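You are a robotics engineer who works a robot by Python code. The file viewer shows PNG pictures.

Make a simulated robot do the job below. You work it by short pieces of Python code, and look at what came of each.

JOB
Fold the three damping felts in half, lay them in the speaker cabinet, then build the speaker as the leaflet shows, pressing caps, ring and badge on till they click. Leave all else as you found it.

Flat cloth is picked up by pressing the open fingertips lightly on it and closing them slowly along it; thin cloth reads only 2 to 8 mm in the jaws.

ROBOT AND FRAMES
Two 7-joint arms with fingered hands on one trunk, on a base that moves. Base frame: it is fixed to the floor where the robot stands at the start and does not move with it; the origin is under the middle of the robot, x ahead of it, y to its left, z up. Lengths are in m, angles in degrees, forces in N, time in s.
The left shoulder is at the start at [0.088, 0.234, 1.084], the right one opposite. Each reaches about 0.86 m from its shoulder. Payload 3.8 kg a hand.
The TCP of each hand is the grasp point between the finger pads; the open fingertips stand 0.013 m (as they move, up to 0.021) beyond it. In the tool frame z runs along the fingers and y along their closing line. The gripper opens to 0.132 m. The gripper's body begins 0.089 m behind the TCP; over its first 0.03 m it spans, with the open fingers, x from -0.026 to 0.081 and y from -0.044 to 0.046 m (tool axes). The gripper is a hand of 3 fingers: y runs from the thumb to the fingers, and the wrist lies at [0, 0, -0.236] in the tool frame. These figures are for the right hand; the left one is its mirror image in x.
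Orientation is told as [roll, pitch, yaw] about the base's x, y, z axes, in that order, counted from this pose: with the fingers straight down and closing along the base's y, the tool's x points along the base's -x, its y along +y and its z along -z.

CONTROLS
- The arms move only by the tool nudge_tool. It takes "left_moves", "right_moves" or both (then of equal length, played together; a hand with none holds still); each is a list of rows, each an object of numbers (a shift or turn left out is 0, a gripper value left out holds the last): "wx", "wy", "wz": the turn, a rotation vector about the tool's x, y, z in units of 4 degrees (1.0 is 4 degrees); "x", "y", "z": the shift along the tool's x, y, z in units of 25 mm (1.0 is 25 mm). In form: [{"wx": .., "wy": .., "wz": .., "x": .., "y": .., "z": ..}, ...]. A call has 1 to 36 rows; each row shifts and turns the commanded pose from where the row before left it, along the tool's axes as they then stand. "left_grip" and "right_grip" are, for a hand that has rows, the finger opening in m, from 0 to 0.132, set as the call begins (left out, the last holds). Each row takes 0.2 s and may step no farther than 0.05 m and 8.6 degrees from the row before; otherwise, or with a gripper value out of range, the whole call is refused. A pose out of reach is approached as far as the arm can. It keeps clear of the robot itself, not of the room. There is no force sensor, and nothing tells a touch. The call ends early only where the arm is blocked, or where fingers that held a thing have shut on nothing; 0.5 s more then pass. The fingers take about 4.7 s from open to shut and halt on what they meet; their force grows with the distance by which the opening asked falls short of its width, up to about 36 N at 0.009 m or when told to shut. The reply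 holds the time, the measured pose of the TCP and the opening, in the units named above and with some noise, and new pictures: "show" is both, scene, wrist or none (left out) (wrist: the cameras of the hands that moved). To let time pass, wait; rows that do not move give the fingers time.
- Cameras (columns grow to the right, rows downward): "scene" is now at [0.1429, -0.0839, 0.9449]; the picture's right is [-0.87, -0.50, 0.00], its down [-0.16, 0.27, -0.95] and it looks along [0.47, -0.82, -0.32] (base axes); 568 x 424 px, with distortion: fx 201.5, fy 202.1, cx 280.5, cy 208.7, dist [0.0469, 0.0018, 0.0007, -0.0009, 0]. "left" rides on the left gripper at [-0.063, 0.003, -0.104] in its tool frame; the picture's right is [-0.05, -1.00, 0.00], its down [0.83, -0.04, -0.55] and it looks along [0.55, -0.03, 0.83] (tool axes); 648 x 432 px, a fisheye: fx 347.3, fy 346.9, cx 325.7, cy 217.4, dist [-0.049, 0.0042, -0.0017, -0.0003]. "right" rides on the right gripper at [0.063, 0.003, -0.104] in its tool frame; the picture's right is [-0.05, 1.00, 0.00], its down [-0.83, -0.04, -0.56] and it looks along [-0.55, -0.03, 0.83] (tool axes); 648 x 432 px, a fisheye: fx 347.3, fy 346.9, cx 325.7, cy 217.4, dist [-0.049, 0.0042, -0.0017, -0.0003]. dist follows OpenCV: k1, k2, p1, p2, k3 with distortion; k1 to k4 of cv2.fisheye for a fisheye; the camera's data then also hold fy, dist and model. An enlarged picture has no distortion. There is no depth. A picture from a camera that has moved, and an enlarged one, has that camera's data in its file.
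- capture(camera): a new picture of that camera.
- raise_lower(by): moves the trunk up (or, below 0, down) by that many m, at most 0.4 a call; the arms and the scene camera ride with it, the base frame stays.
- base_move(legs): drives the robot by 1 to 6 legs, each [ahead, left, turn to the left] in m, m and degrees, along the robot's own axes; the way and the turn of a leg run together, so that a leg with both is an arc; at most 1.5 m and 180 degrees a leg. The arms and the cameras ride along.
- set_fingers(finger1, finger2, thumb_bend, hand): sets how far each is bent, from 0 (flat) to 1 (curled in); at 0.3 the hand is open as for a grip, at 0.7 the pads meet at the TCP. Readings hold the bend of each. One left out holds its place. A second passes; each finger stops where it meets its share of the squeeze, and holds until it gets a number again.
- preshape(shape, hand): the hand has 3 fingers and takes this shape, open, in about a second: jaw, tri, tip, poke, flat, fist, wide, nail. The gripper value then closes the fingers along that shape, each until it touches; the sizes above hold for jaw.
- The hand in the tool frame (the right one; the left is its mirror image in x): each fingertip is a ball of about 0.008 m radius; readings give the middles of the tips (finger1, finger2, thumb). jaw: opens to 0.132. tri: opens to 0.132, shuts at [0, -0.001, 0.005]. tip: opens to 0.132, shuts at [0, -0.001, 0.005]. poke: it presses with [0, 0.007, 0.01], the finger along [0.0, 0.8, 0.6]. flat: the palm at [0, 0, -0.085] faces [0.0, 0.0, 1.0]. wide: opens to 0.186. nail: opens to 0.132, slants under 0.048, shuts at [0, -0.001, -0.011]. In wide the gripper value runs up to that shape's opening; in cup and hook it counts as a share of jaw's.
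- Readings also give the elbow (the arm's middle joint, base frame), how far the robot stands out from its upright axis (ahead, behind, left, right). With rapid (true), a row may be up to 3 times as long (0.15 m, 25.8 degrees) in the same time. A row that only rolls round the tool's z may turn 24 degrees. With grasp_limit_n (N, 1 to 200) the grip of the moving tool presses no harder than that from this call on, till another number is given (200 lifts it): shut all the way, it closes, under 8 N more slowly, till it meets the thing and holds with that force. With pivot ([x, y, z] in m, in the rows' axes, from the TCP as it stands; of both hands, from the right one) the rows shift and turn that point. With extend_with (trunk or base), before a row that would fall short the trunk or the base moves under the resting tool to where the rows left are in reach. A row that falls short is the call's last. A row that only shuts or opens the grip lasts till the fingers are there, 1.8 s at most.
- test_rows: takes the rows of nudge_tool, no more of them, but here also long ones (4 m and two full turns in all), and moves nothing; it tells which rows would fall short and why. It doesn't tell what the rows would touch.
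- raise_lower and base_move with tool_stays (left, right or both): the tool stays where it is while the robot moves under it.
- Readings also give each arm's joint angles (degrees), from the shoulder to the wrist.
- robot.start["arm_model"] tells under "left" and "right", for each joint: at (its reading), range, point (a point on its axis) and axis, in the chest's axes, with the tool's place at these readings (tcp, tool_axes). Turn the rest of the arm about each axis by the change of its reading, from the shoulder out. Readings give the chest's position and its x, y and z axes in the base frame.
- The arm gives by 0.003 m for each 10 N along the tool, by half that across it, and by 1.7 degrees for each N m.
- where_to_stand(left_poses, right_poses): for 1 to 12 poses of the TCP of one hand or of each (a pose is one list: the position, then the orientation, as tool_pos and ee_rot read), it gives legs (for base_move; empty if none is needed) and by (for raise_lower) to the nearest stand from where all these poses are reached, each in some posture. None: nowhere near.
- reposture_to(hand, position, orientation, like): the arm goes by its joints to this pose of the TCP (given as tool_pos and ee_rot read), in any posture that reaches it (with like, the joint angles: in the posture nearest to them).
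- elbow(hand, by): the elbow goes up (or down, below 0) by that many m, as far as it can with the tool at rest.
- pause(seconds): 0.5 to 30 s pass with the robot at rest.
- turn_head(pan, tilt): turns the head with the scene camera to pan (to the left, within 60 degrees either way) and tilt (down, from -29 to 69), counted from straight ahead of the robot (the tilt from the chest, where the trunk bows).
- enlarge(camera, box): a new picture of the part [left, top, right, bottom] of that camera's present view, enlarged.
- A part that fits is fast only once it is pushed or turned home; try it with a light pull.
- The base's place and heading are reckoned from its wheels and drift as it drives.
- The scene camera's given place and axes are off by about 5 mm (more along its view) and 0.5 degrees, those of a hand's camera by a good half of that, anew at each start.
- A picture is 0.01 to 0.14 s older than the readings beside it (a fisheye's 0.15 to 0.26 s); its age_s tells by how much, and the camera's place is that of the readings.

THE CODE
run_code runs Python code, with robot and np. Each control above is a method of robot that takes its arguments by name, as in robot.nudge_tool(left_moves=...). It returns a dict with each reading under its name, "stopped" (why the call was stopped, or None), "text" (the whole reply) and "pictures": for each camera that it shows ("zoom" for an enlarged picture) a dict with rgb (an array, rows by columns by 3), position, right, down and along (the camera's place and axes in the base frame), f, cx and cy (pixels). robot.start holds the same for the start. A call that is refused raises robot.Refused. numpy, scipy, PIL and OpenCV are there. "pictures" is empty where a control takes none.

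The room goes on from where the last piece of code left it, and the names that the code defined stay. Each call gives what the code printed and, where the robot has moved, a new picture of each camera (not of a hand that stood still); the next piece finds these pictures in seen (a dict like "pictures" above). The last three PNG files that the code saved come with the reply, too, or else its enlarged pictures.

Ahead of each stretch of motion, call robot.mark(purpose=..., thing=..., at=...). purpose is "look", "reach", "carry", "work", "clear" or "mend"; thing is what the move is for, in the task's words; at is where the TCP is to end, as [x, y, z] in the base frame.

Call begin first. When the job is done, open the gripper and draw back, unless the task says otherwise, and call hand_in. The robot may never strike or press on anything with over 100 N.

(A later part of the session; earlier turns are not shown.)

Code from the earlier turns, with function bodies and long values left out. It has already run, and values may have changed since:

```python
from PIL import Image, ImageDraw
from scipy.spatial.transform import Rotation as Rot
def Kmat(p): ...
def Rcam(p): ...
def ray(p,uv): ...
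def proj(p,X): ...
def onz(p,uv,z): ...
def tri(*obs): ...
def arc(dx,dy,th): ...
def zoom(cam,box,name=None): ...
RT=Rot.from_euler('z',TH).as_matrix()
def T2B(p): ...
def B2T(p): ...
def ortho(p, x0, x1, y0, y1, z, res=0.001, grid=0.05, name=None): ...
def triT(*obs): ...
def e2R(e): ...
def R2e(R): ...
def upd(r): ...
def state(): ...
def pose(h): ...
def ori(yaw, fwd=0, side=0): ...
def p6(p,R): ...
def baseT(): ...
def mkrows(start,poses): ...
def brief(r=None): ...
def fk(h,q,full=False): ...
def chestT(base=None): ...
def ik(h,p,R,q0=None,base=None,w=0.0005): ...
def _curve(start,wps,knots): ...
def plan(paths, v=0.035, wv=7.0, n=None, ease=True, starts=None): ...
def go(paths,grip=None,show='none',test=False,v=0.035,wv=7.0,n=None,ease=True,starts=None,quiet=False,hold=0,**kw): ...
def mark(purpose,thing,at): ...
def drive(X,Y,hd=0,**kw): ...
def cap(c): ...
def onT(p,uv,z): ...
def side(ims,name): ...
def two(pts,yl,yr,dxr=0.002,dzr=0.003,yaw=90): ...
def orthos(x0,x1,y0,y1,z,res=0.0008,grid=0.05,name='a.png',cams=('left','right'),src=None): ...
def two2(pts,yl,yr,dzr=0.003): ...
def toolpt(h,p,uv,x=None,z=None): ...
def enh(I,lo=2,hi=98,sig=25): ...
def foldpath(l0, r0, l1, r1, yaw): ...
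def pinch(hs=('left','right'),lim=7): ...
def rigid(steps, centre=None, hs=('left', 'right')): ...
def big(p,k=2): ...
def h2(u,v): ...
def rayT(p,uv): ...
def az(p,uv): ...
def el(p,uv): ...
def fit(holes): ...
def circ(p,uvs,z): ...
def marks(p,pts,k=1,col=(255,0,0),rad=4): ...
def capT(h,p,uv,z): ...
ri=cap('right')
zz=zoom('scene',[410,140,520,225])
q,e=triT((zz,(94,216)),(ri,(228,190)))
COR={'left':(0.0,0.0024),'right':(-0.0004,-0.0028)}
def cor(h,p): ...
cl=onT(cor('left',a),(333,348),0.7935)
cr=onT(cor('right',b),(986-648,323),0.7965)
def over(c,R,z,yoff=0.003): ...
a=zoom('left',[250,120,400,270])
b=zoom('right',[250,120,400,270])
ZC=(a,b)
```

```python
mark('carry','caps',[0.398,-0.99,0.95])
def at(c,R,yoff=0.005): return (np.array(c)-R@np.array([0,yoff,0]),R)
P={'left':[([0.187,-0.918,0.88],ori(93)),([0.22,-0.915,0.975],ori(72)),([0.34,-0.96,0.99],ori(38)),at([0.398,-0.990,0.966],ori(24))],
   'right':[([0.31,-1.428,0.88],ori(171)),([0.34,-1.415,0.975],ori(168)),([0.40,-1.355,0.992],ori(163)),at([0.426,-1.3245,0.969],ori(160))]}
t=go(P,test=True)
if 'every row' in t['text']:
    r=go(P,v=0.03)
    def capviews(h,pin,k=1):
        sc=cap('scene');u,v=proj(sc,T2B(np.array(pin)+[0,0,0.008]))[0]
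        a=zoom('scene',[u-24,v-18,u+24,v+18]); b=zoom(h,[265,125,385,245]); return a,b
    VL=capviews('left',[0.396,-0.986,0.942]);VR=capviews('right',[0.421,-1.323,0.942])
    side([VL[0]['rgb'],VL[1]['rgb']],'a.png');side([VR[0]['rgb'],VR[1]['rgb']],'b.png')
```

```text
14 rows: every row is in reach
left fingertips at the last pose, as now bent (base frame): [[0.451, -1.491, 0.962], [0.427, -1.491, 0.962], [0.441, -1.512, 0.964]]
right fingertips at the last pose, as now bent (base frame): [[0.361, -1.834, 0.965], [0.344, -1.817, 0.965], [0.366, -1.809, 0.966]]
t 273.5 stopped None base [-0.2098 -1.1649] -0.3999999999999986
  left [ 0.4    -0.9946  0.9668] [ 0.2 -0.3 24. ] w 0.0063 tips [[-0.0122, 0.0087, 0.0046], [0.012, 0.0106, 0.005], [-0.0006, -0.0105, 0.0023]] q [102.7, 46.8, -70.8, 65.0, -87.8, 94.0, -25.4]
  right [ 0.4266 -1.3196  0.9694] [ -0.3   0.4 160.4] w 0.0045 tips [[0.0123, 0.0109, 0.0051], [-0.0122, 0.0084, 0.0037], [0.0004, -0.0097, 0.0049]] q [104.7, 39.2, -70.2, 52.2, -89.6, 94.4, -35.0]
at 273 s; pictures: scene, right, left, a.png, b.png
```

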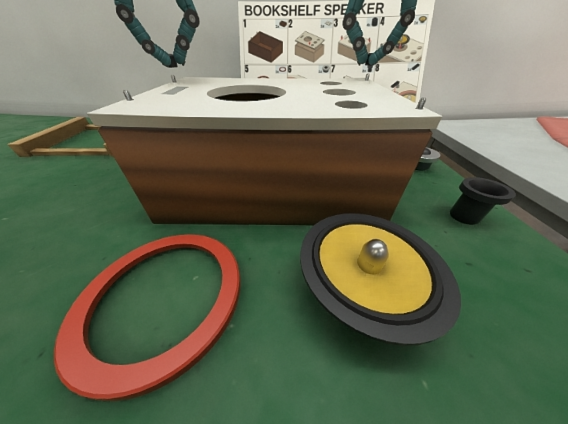

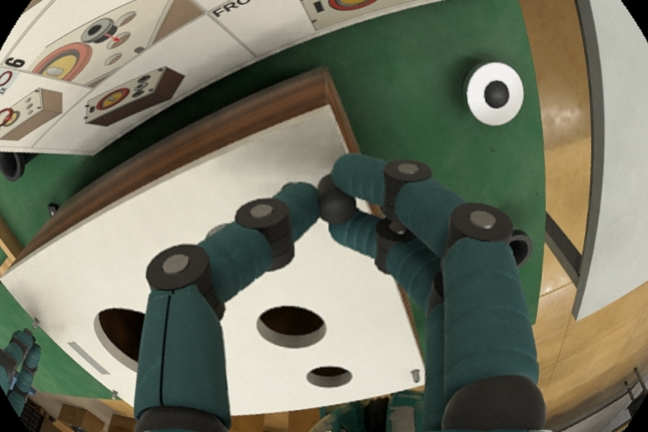

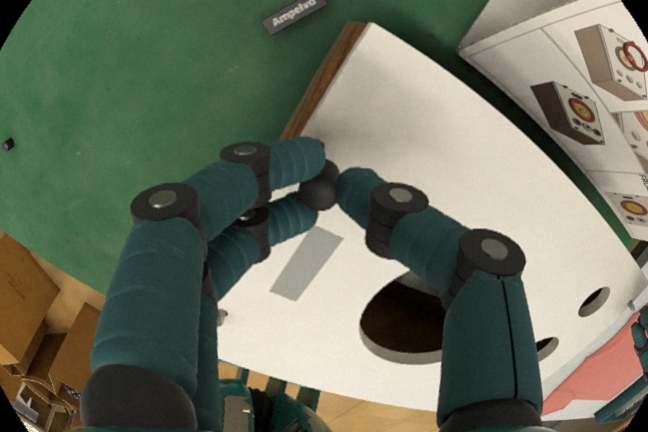

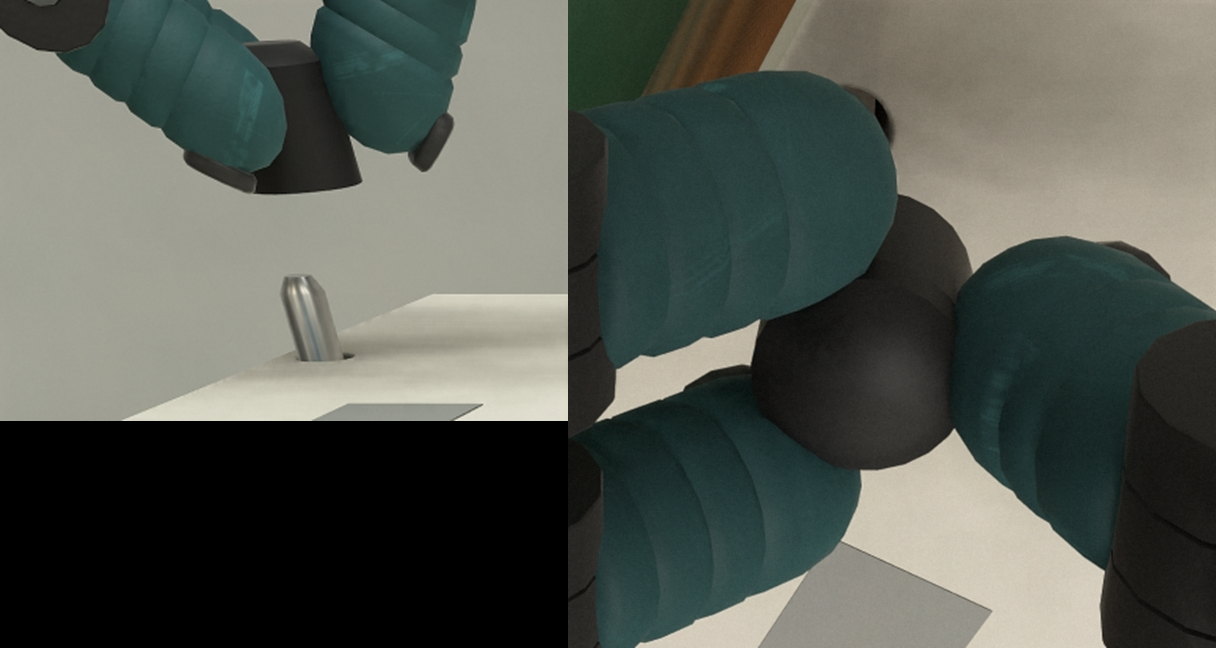

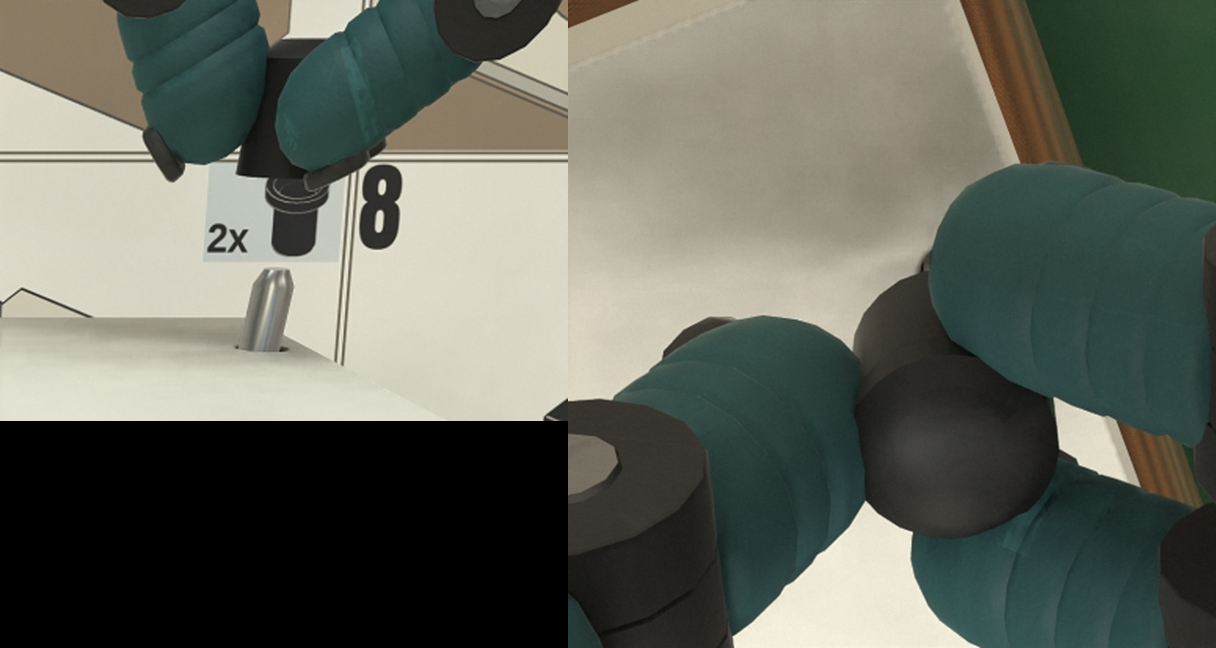

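```python
r=upd(robot.nudge_tool(left_moves=[dict(y=0.13),dict(y=0.13),dict(y=0)],right_moves=[dict(y=0.16,z=0.04),dict(y=0.16),dict(y=0)]));brief()
def capviews(h,pin,k=1):
    sc=cap('scene');u,v=proj(sc,T2B(np.array(pin)+[0,0,0.010]))[0]
    a=zoom('scene',[u-24,v-18,u+24,v+18]); b=zoom(h,[265,115,385,235]); return a,b
def grid(I,step=50):
    I=(I if isinstance(I,Image.Image) else Image.fromarray(I)).copy();d=ImageDraw.Draw(I,'RGBA')
    for x in range(0,I.width,step): d.line([(x,0),(x,6)],fill=(255,0,0,255)); d.text((x+1,6),str(x),fill=(255,0,0,255))
    for y in range(0,I.height,step): d.line([(0,y),(6,y)],fill=(255,0,0,255)); d.text((7,y),str(y),fill=(255,0,0,255))
    return I
def gam(rgb,g=0.6): return (255*(rgb/255.)**g).astype(np.uint8)
VL=capviews('left',[0.396,-0.986,0.942]);VR=capviews('right',[0.421,-1.323,0.942])
side([gam(VL[1]['rgb']),gam(VL[0]['rgb'])],'a.png');side([gam(VR[1]['rgb']),gam(VR[0]['rgb'])],'b.png')
```

```text
t 274.1 stopped None base [-0.2098 -1.1649] -0.3999999999999986
  left [ 0.3969 -0.9891  0.9667] [ 0.1 -0.3 24.1] w 0.0063 tips [[-0.0122, 0.0087, 0.0046], [0.012, 0.0106, 0.005], [-0.0006, -0.0105, 0.0023]] q [102.3, 48.0, -70.7, 66.6, -87.7, 93.8, -25.0]
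  right [ 0.4239 -1.3272  0.9681] [ -0.2   0.  160.4] w 0.0042 tips [[0.0123, 0.0109, 0.0051], [-0.0122, 0.0084, 0.0037], [0.0004, -0.0097, 0.0049]] q [104.2, 40.4, -70.1, 53.2, -89.2, 94.7, -35.2]
at 274 s; pictures: scene, right, left, a.png, b.png
```

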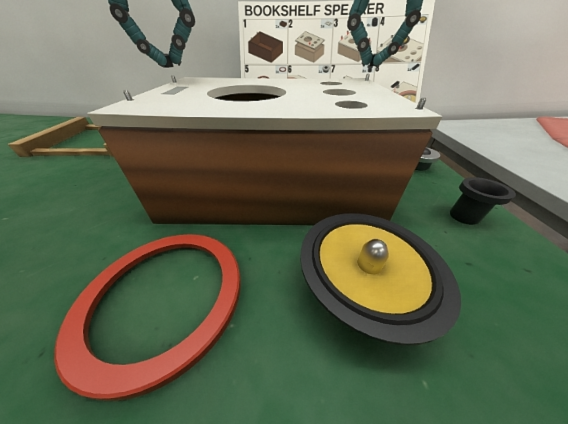

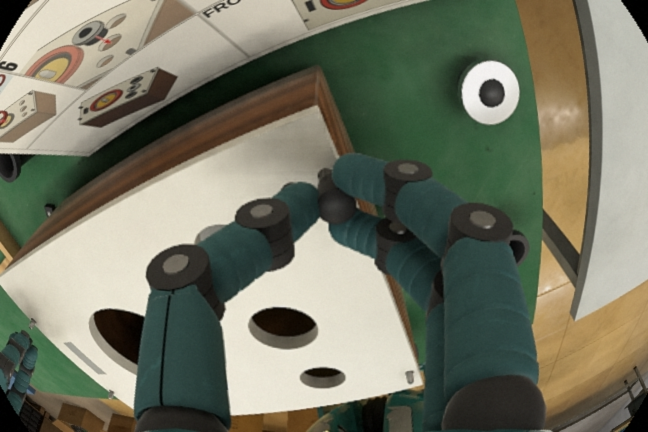

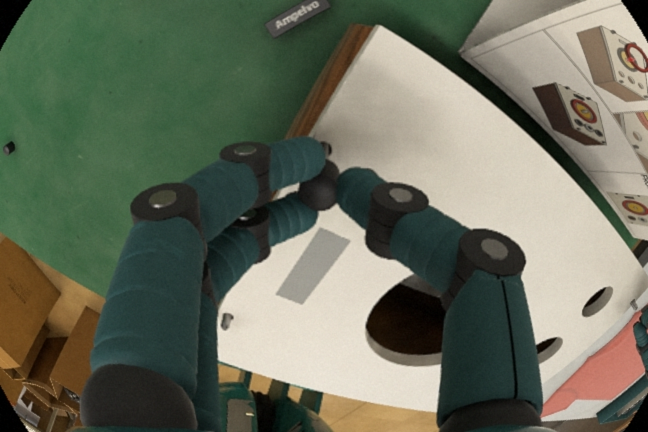

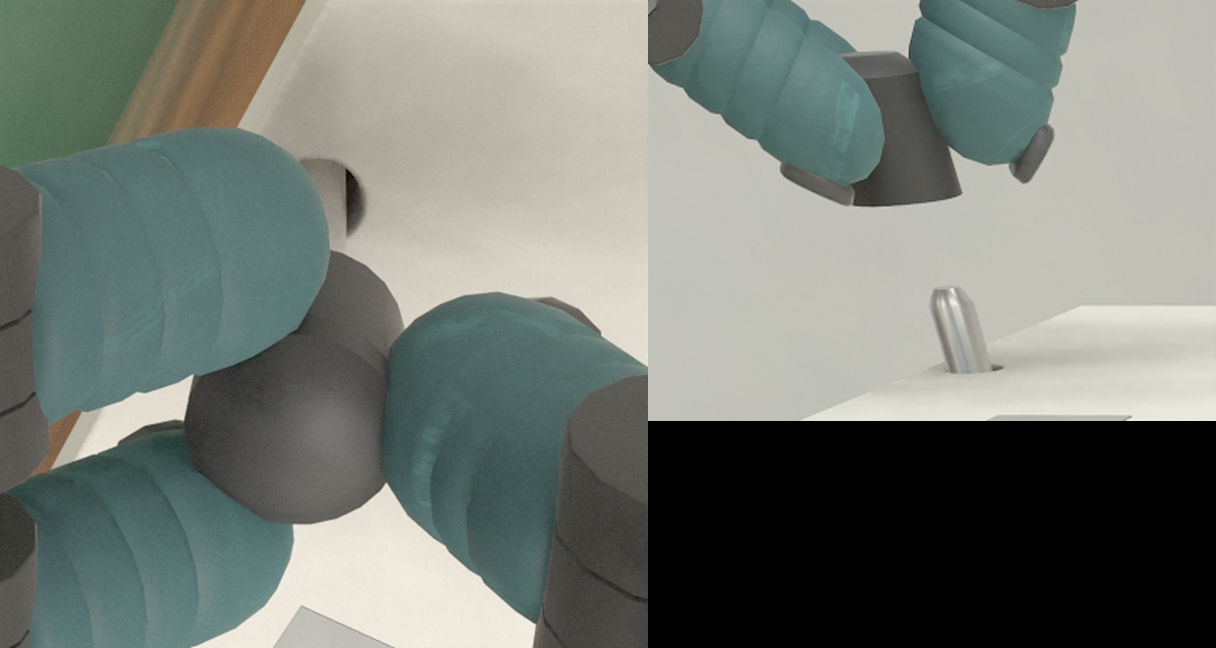

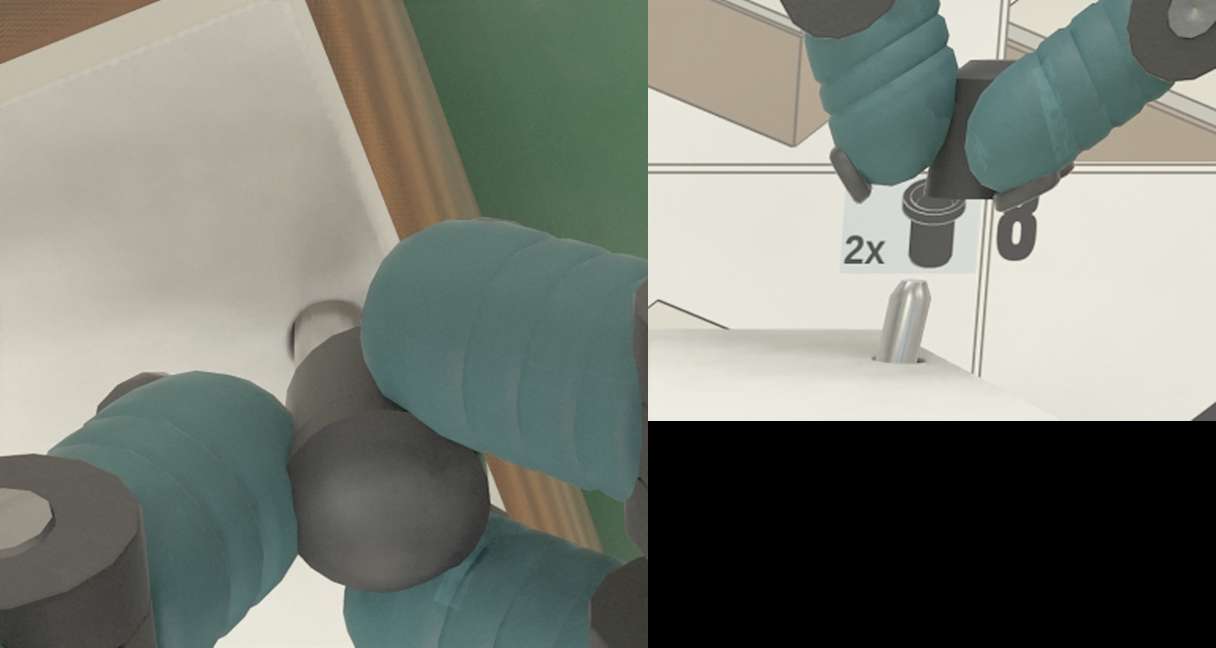

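```python
def pair(h,V,hp,sp):
    s,w=V; return triT((cor(h,w),hp),(s,sp))
def drawc(I,p,c,rad,axis=(0,0,1),col=(255,0,0),off=0):
    a=np.array(axis,float);a/=np.linalg.norm(a);u=np.cross(a,[0,1,0]);u/=np.linalg.norm(u);v=np.cross(a,u)
    t=np.linspace(0,2*np.pi,40);P=np.array(c)+rad*(np.outer(np.cos(t),u)+np.outer(np.sin(t),v))
    ImageDraw.Draw(I).line([tuple(x) for x in proj(p,T2B(P))],fill=col)
def relcap(h,V,pin,bot,top,name):
    s,w=V;w=cor(h,w)
    P,_=triT((w,pin[0]),(s,pin[1]))
    o,v=rayT(w,pin[0]);Pw=o+v*((P-o)@v); o,v=rayT(s,pin[1]);Ps=o+v*((P-o)@v)
    s=dict(s);s['position']=s['position']+(Pw-Ps)@RT.T
    B,eb=triT((w,bot[0]),(s,bot[1]));T,et=triT((w,top[0]),(s,top[1]))
    ax=(T-B);L=np.linalg.norm(ax);ax/=L
    print(h,'pin',Pw,'bot',B,eb,'top',T,et,'len %.4f'%L,'axis',ax,'need',Pw-B)
    ims=[]
    for p in (w,s):
        I=Image.fromarray(gam(p['rgb']));drawc(I,p,Pw,0.003);drawc(I,p,Pw+[0,0,0.011],0.002);drawc(I,p,B,0.0075,ax,(255,255,0));drawc(I,p,T,0.0075,ax,(0,255,255));ims.append(I)
    side(ims,name);return Pw,B,ax
RL=relcap('left',VL,((312,191),(320,369)),((306,336),(260,200)),((290,428),(218,72)),'a.png')
RR=relcap('right',VR,((331,334),(250,359)),((384,408),(331,196)),((389,500),(360,74)),'b.png')
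```

```text
left pin [ 0.3987 -0.9857  0.9316] bot [ 0.3957 -0.9861  0.9526] [0.0007, 0.0007] top [ 0.3957 -0.9853  0.9671] [0.0006, 0.0006] len 0.0145 axis [-0.0023  0.0594  0.9982] need [ 0.003   0.0004 -0.021 ]
right pin [ 0.4197 -1.3259  0.9322] bot [ 0.4216 -1.332   0.9527] [0.0009, 0.0009] top [ 0.4225 -1.3324  0.9672] [0.0009, 0.0009] len 0.0145 axis [ 0.061  -0.0219  0.9979] need [-0.002   0.0062 -0.0205]
at 274 s; pictures: a.png, b.png
```

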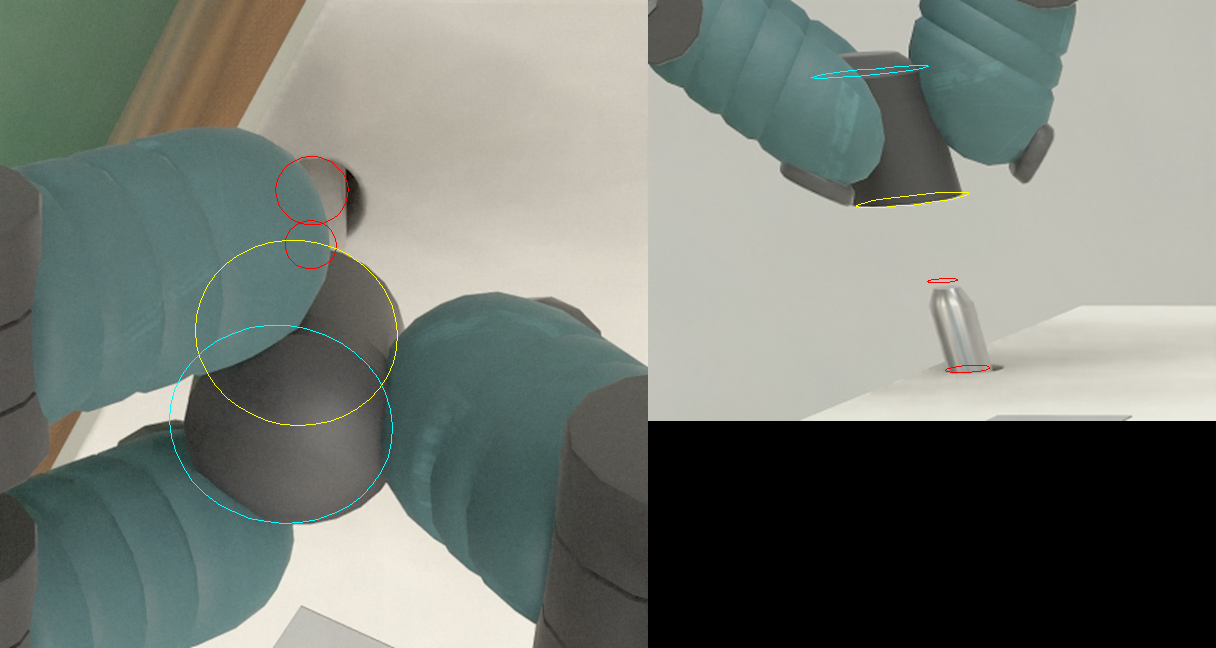

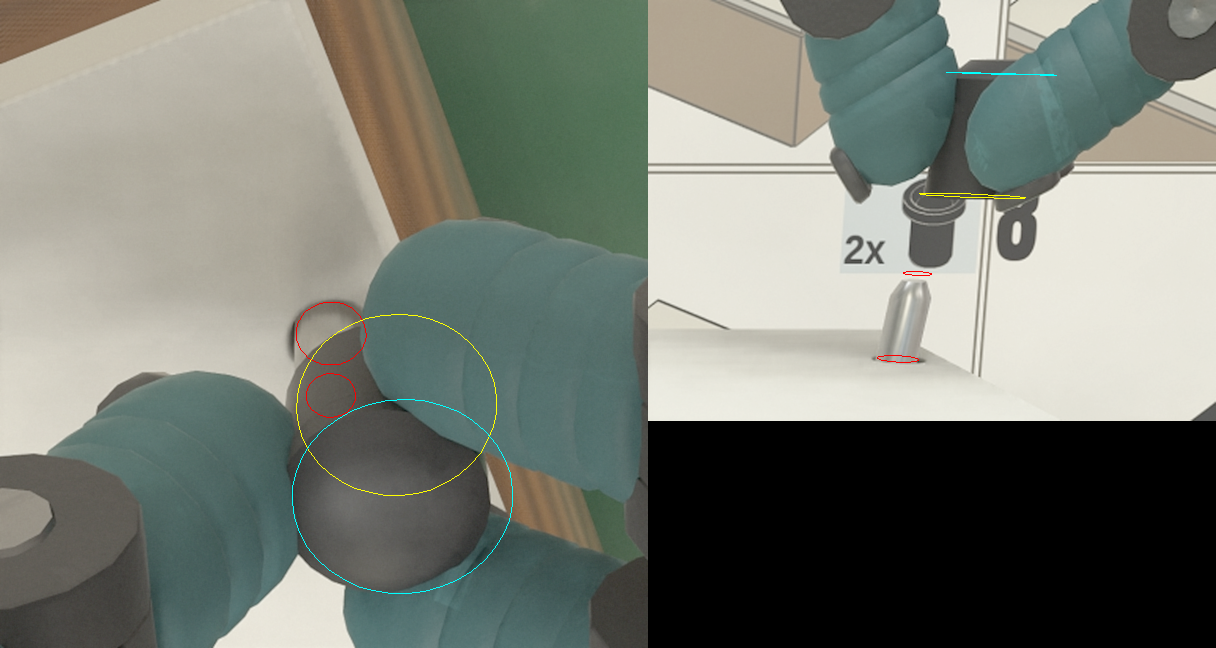

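```python
def shiftpose(h,B,target,ax=None,k=1.0):
    p,R=pose(h);Q=np.eye(3)
    if ax is not None:
        w=np.cross(ax,[0,0,1]);Q=Rot.from_rotvec(w*k).as_matrix()
    return (np.array(target)+Q@(p-B),Q@R)
nl=np.array([-np.sin(np.radians(24)),np.cos(np.radians(24)),0]);nr=np.array([np.sin(np.radians(20)),np.cos(np.radians(20)),0])
P={'left':[shiftpose('left',RL[1],RL[0]+[0,0,0.012]-0.0003*nl,RL[2])],'right':[shiftpose('right',RR[1],RR[0]+[0,0,0.012]+0.0003*nr,RR[2],0.85)]}
r=go(P,n=4,hold=1)
VL=capviews('left',[0.396,-0.986,0.938]);VR=capviews('right',[0.421,-1.323,0.938])
side([gam(VL[1]['rgb']),gam(VL[0]['rgb'])],'a.png');side([gam(VR[1]['rgb']),gam(VR[0]['rgb'])],'b.png')
```

```text
t 275.3 stopped None base [-0.2098 -1.1649] -0.3999999999999986
  left [ 0.4007 -0.9901  0.9572] [ 3.2 -1.7 24. ] w 0.0063 tips [[-0.0122, 0.0087, 0.0046], [0.012, 0.0106, 0.005], [-0.0006, -0.0105, 0.0023]] q [102.9, 45.6, -72.6, 64.5, -89.8, 94.5, -24.8]
  right [ 0.4216 -1.3205  0.9604] [ -0.4   3.  160.3] w 0.0039 tips [[0.0123, 0.0109, 0.0051], [-0.012, 0.0094, 0.0055], [0.0004, -0.0097, 0.0049]] q [103.1, 42.0, -70.5, 59.5, -91.2, 91.9, -30.8]
at 275 s; pictures: scene, right, left, a.png, b.png
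```

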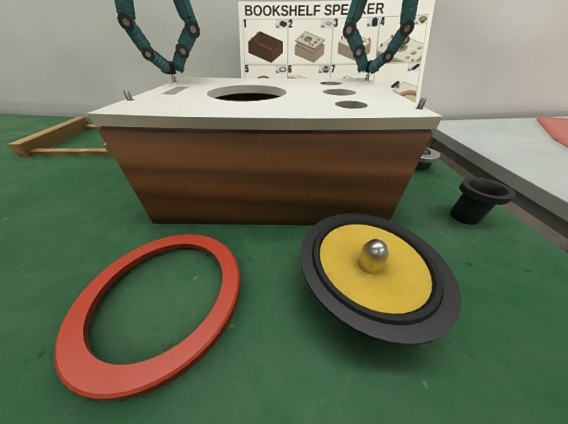

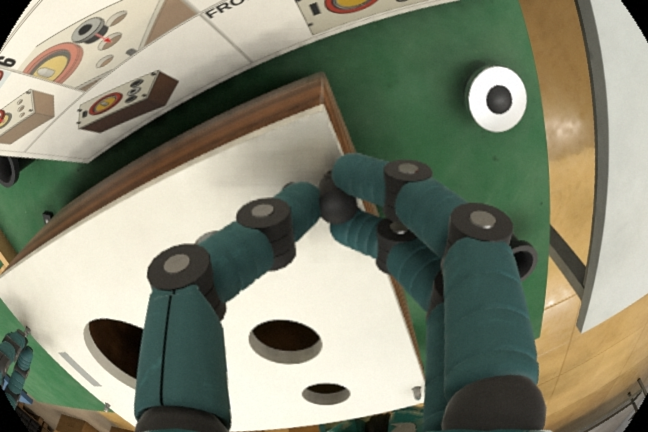

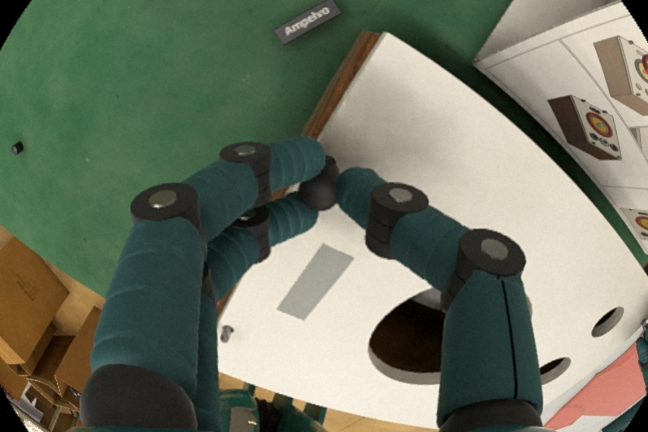

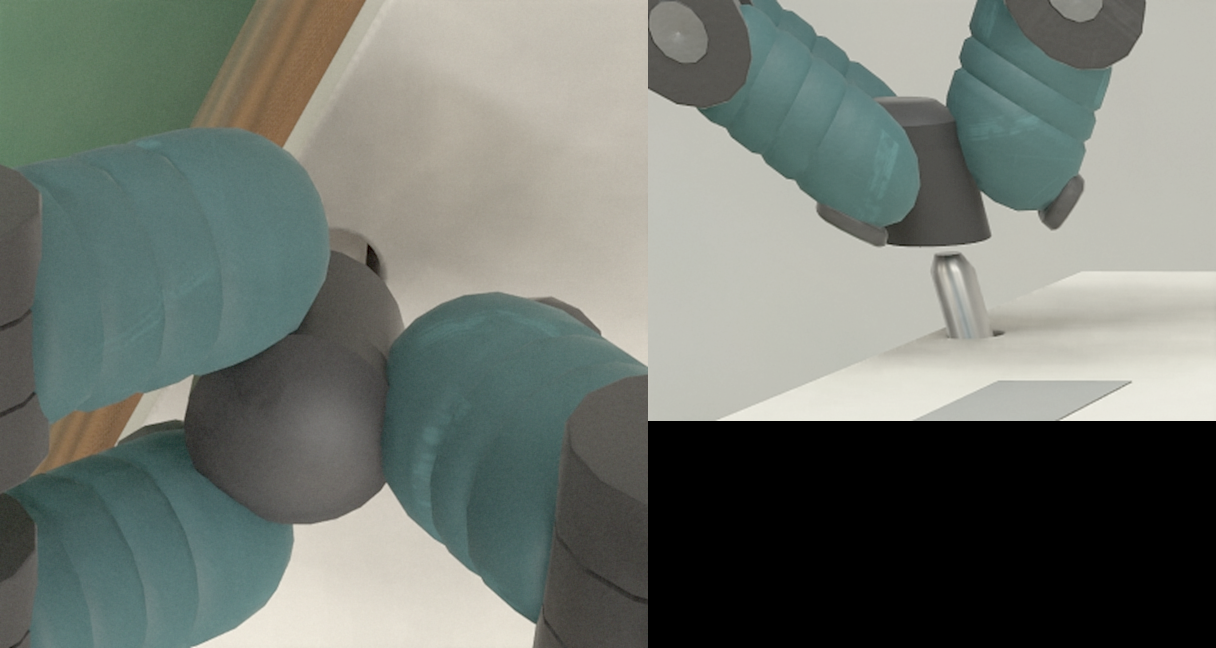

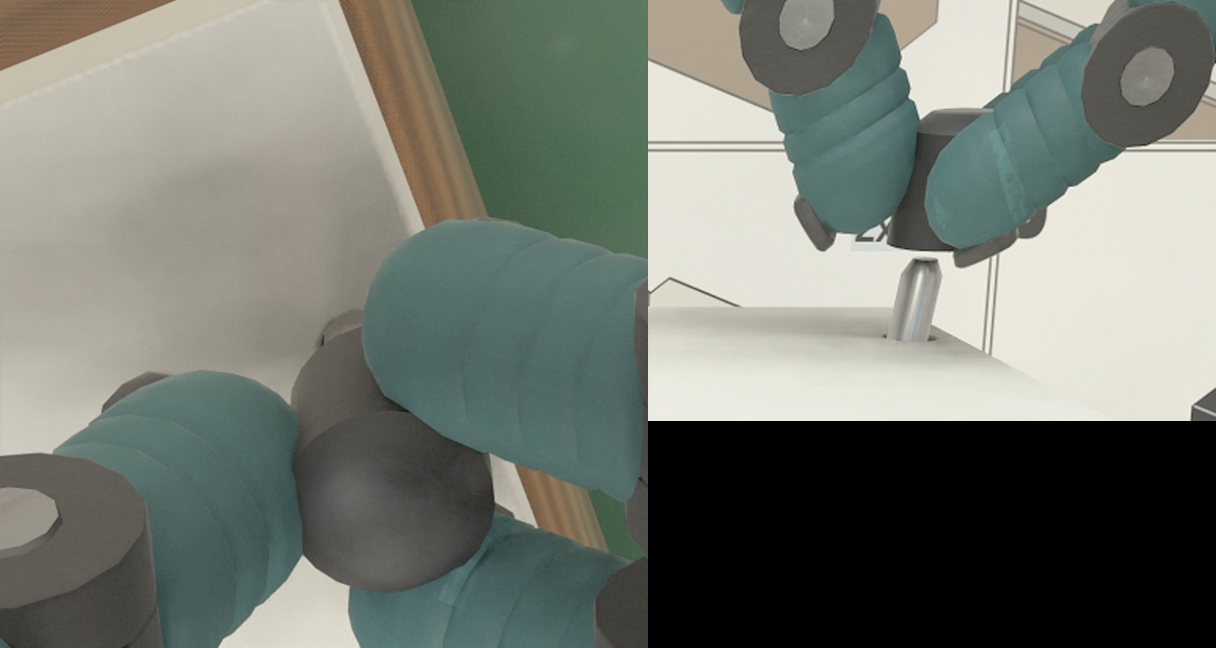

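```python
RL=relcap('left',VL,((328,264),(322,335)),((305,336),(288,240)),((290,428),(254,118)),'a.png')
RR=relcap('right',VR,((360,344),(260,338)),((390,408),(292,245)),((394,500),(322,125)),'b.png')
```

```text
left pin [ 0.4009 -0.9878  0.9313] bot [ 0.3998 -0.9872  0.9433] [0.0, 0.0] top [ 0.3998 -0.9872  0.9578] [0.0001, 0.0001] len 0.0145 axis [-0.0021 -0.0018  1.    ] need [ 0.0011 -0.0006 -0.012 ]
right pin [ 0.421  -1.3232  0.932 ] bot [ 0.4204 -1.325   0.944 ] [0.0004, 0.0004] top [ 0.4206 -1.3252  0.9588] [0.0002, 0.0002] len 0.0147 axis [ 0.0122 -0.0142  0.9998] need [ 0.0006  0.0017 -0.0121]
at 275 s; pictures: a.png, b.png
```

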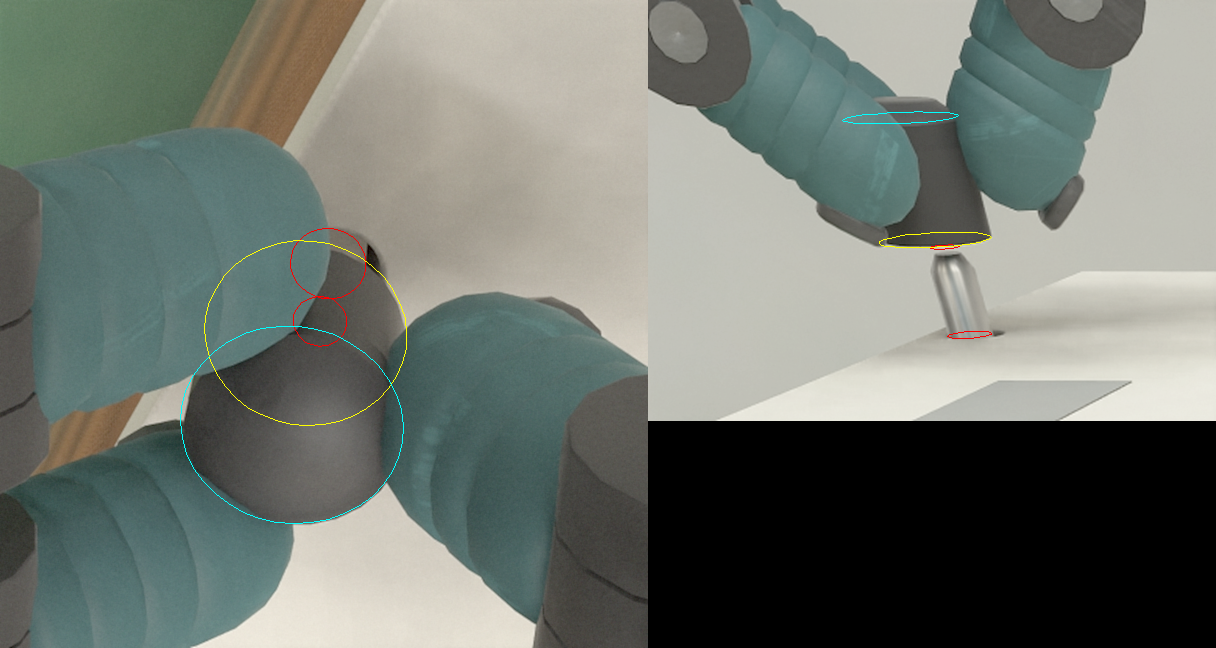

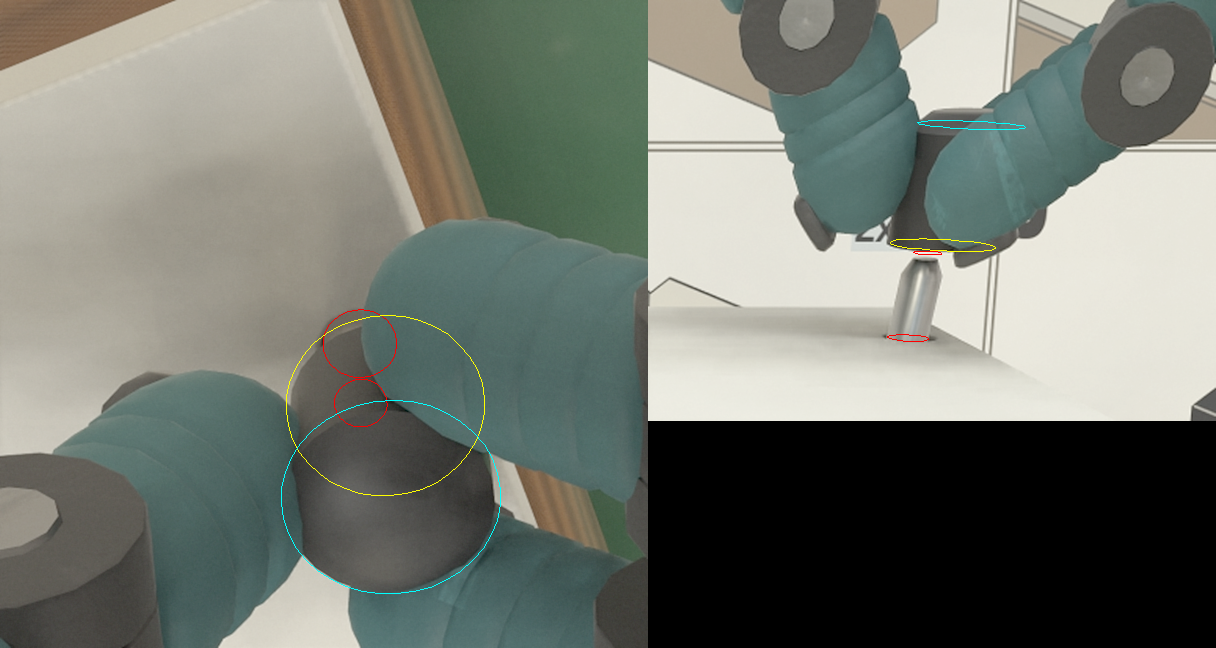

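```python
mark('work','caps',[0.4016,-0.991,0.946])
pl,Rl=pose('left');pr,Rr=pose('right')
dl=np.array([0.0009,-0.0008,0]);dr=np.array([0.0004,0.0016,0])
rows={'left':mkrows((pl,Rl),[(pl+dl+[0,0,z],Rl) for z in (0,-0.001,-0.003,-0.005,-0.007,-0.009,-0.009)]),'right':mkrows((pr,Rr),[(pr+dr+[0,0,z],Rr) for z in (0,-0.001,-0.003,-0.005,-0.007,-0.009,-0.009)])}
r=upd(robot.nudge_tool(left_moves=rows['left'],right_moves=rows['right']));brief();print(pose('left')[0]-pl,pose('right')[0]-pr)
VL=capviews('left',[0.396,-0.986,0.932]);VR=capviews('right',[0.421,-1.323,0.932])
side([gam(VL[1]['rgb']),gam(VL[0]['rgb'])],'a.png');side([gam(VR[1]['rgb']),gam(VR[0]['rgb'])],'b.png')
```

```text
t 276.9 stopped None base [-0.2098 -1.1649] -0.3999999999999986
  left [ 0.4006 -0.991   0.9478] [ 3.2 -1.6 24. ] w 0.0063 tips [[-0.0122, 0.0087, 0.0046], [0.012, 0.0106, 0.005], [-0.0006, -0.0105, 0.0023]] q [102.1, 45.4, -72.8, 64.8, -90.1, 93.7, -24.6]
  right [ 0.4217 -1.3193  0.9508] [ -0.4   2.9 160.3] w 0.0039 tips [[0.0123, 0.0109, 0.0051], [-0.012, 0.0094, 0.0055], [0.0004, -0.0097, 0.0049]] q [102.4, 41.6, -70.7, 59.5, -91.6, 91.1, -30.7]
[-0.0001 -0.0009 -0.0094] [ 0.0001  0.0012 -0.0096]
at 277 s; pictures: scene, right, left, a.png, b.png
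```

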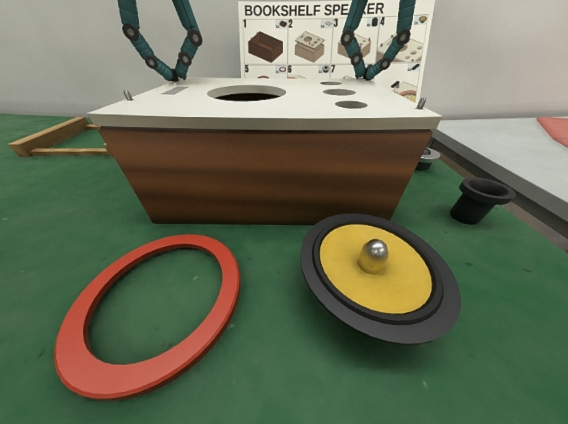

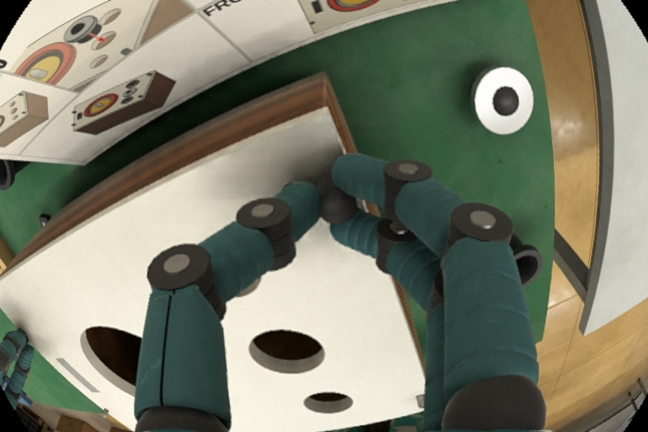

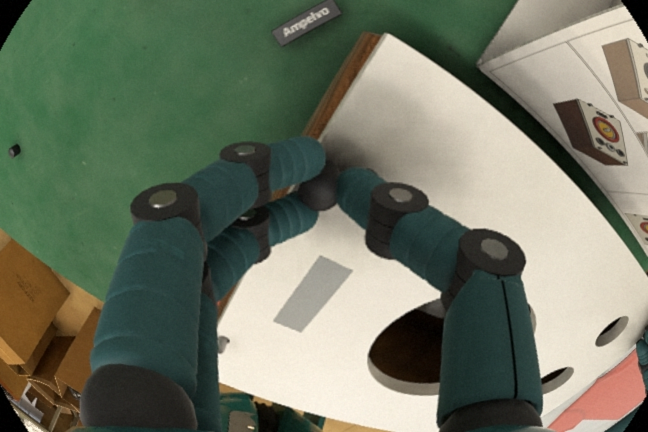

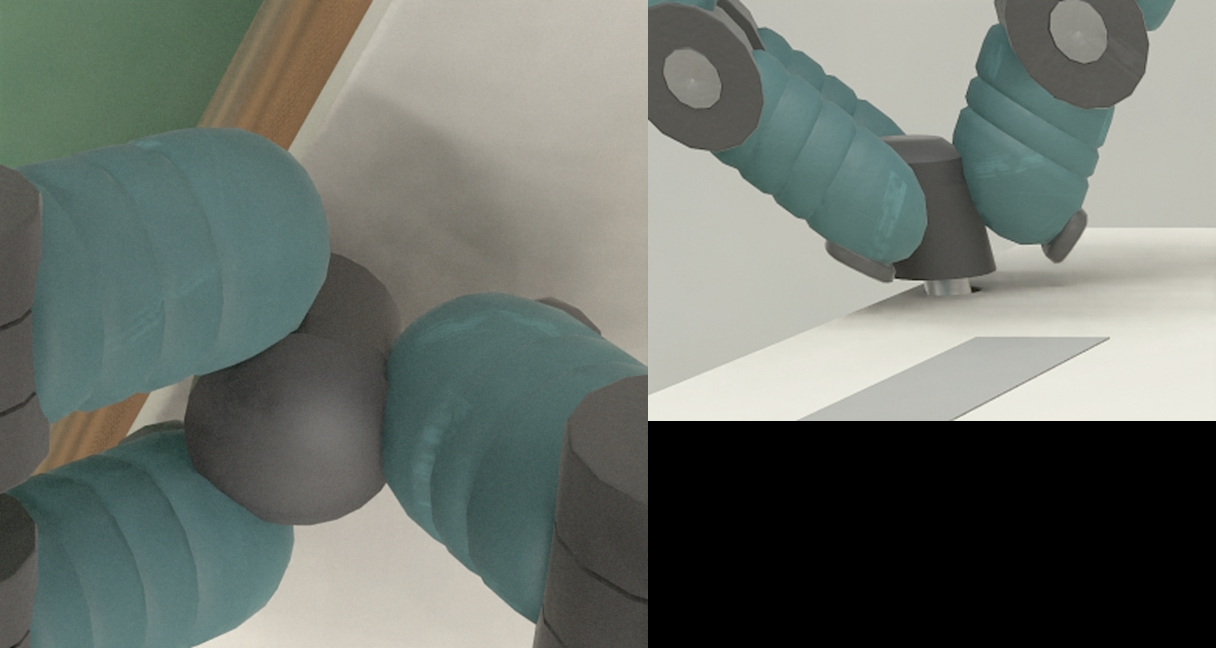

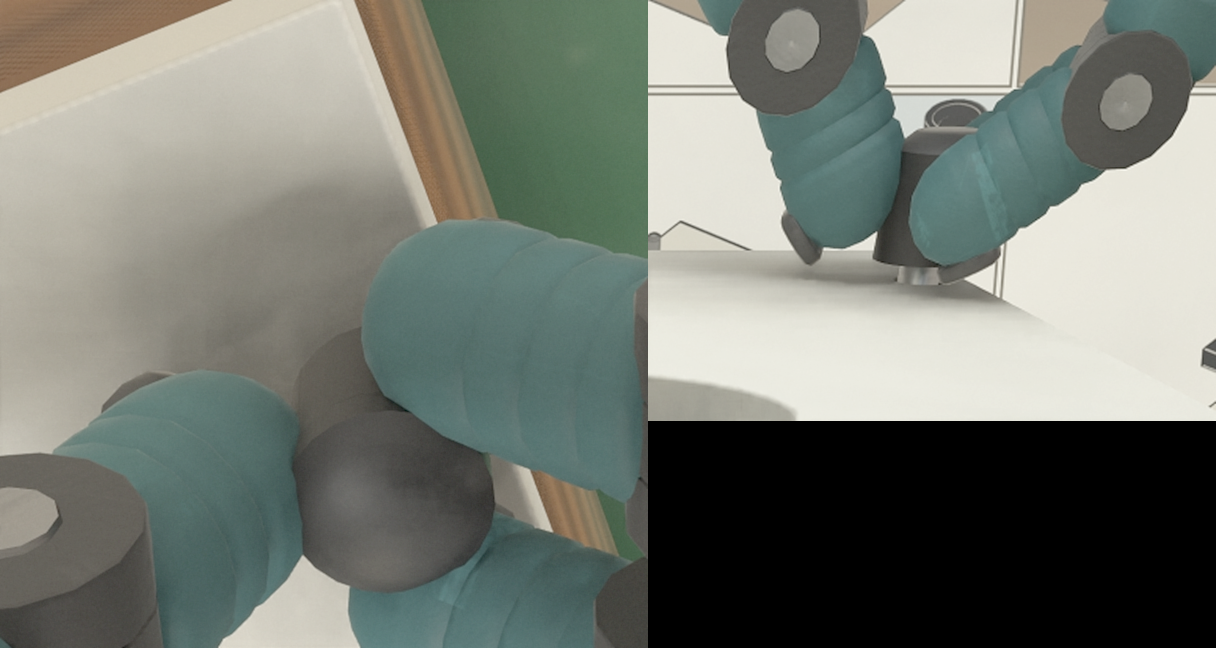

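```python
def down(d,hs=('left','right'),n=3,hold=1,**kw):
    a={}
    for h in hs:
        p,R=pose(h); dd=d[h] if isinstance(d,dict) else d
        v=R.T@np.array([0,0,-dd/n])/0.025; a[h+'_moves']=[dict(x=float(v[0]),y=float(v[1]),z=float(v[2]))]*n+[dict(z=0)]*hold
    p0={h:pose(h)[0] for h in hs}
    r=upd(robot.nudge_tool(**a,**kw))
    print(r['stopped'],{h:(pose(h)[0],(pose(h)[0]-p0[h]).round(4),r[h+'_gripper_width']) for h in hs}); return r
def sview(pts,name='a.png',w=24):
    sc=cap('scene');ims=[]
    for pt in pts:
        u,v=proj(sc,T2B(pt))[0]; ims.append(gam(zoom('scene',[u-w,v-w*0.75,u+w,v+w*0.75])['rgb'],0.7))
    side(ims,name)
FLp=[0.396,-0.986,0.94];FRp=[0.421,-1.323,0.94]
r=down(0.006);sview([FLp,FRp])
```

```text
None {'left': (array([ 0.4007, -0.9908,  0.9446]), array([ 0.0001,  0.0001, -0.0032]), 0.0069), 'right': (array([ 0.4218, -1.3188,  0.9492]), array([ 0.    ,  0.0005, -0.0016]), 0.0039)}
at 278 s; pictures: scene, left, a.png
```

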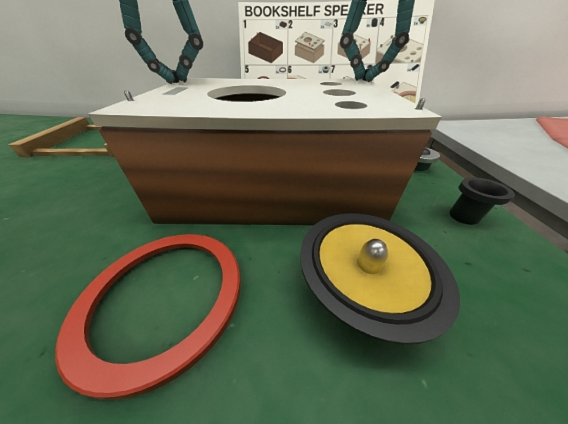

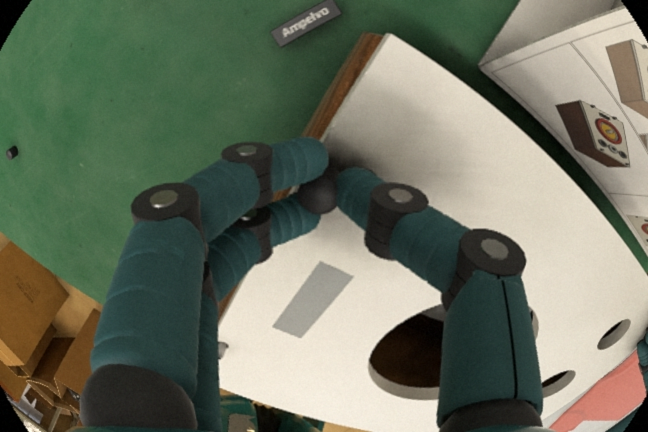

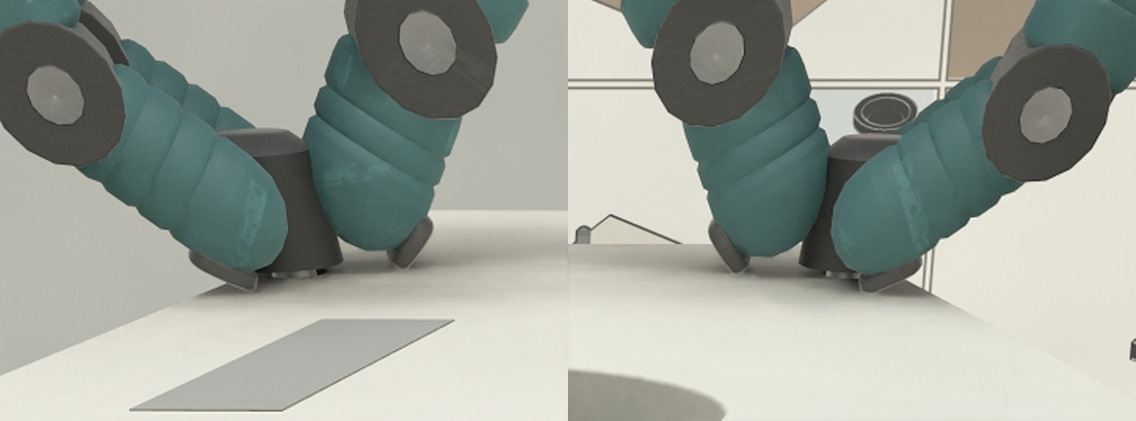

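```python
CAP={}
def topress(caps,yaws,zc,show=True):
    # caps: {hand: xy of cap}; open, rise, shut the jaw and bring the thumb tip over the cap
    hs=list(caps)
    a={h+'_grip':0.026 for h in hs}
    down(-0.004,hs,n=1,hold=2,**a)
    go({h:[(pose(h)[0]+[0,0,0.022],pose(h)[1])] for h in hs},v=0.012,quiet=True)
    P={h:[(np.r_[caps[h],zc[h]+0.004]-ori(yaws[h])@np.array([0,-0.008,0]),ori(yaws[h]))] for h in hs}
    go(P,n=4,hold=2,grip=0.0,grasp_limit_n=30)
cl=RL[0][:2];cr=RR[0][:2]
topress({'left':cl,'right':cr},{'left':24,'right':160},{'left':0.9632,'right':0.967})
sview([FLp+np.array([0,0,0.008]),FRp+np.array([0,0,0.008])])
a=zoom('left',[265,115,385,235]);b=zoom('right',[265,115,385,235]);side([gam(a['rgb']),gam(b['rgb'])],'b.png')
```

```text
None {'left': (array([ 0.4005, -0.9911,  0.9464]), array([-0.0002, -0.0003,  0.0018]), 0.0261), 'right': (array([ 0.4217, -1.3188,  0.9497]), array([-0.0001, -0.    ,  0.0005]), 0.0279)}
t 282.1 stopped None base [-0.2098 -1.1649] -0.3999999999999986
  left [ 0.398  -0.981   0.9671] [-0.   0.2 24.1] w 0.0 tips [[-0.0116, 0.0041, 0.0049], [0.0117, 0.0054, 0.0056], [0.0, -0.004, 0.0031]] q [102.0, 48.6, -70.4, 65.8, -87.4, 94.1, -26.4]
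  right [ 0.4184 -1.3309  0.9708] [  0.1   0.1 160. ] w 0.0 tips [[0.0118, 0.0021, 0.0033], [-0.0118, 0.0022, 0.0031], [0.0003, -0.0007, 0.0017]] q [104.0, 41.9, -70.0, 56.0, -89.1, 95.0, -33.5]
at 282 s; pictures: scene, right, left, a.png, b.png
```

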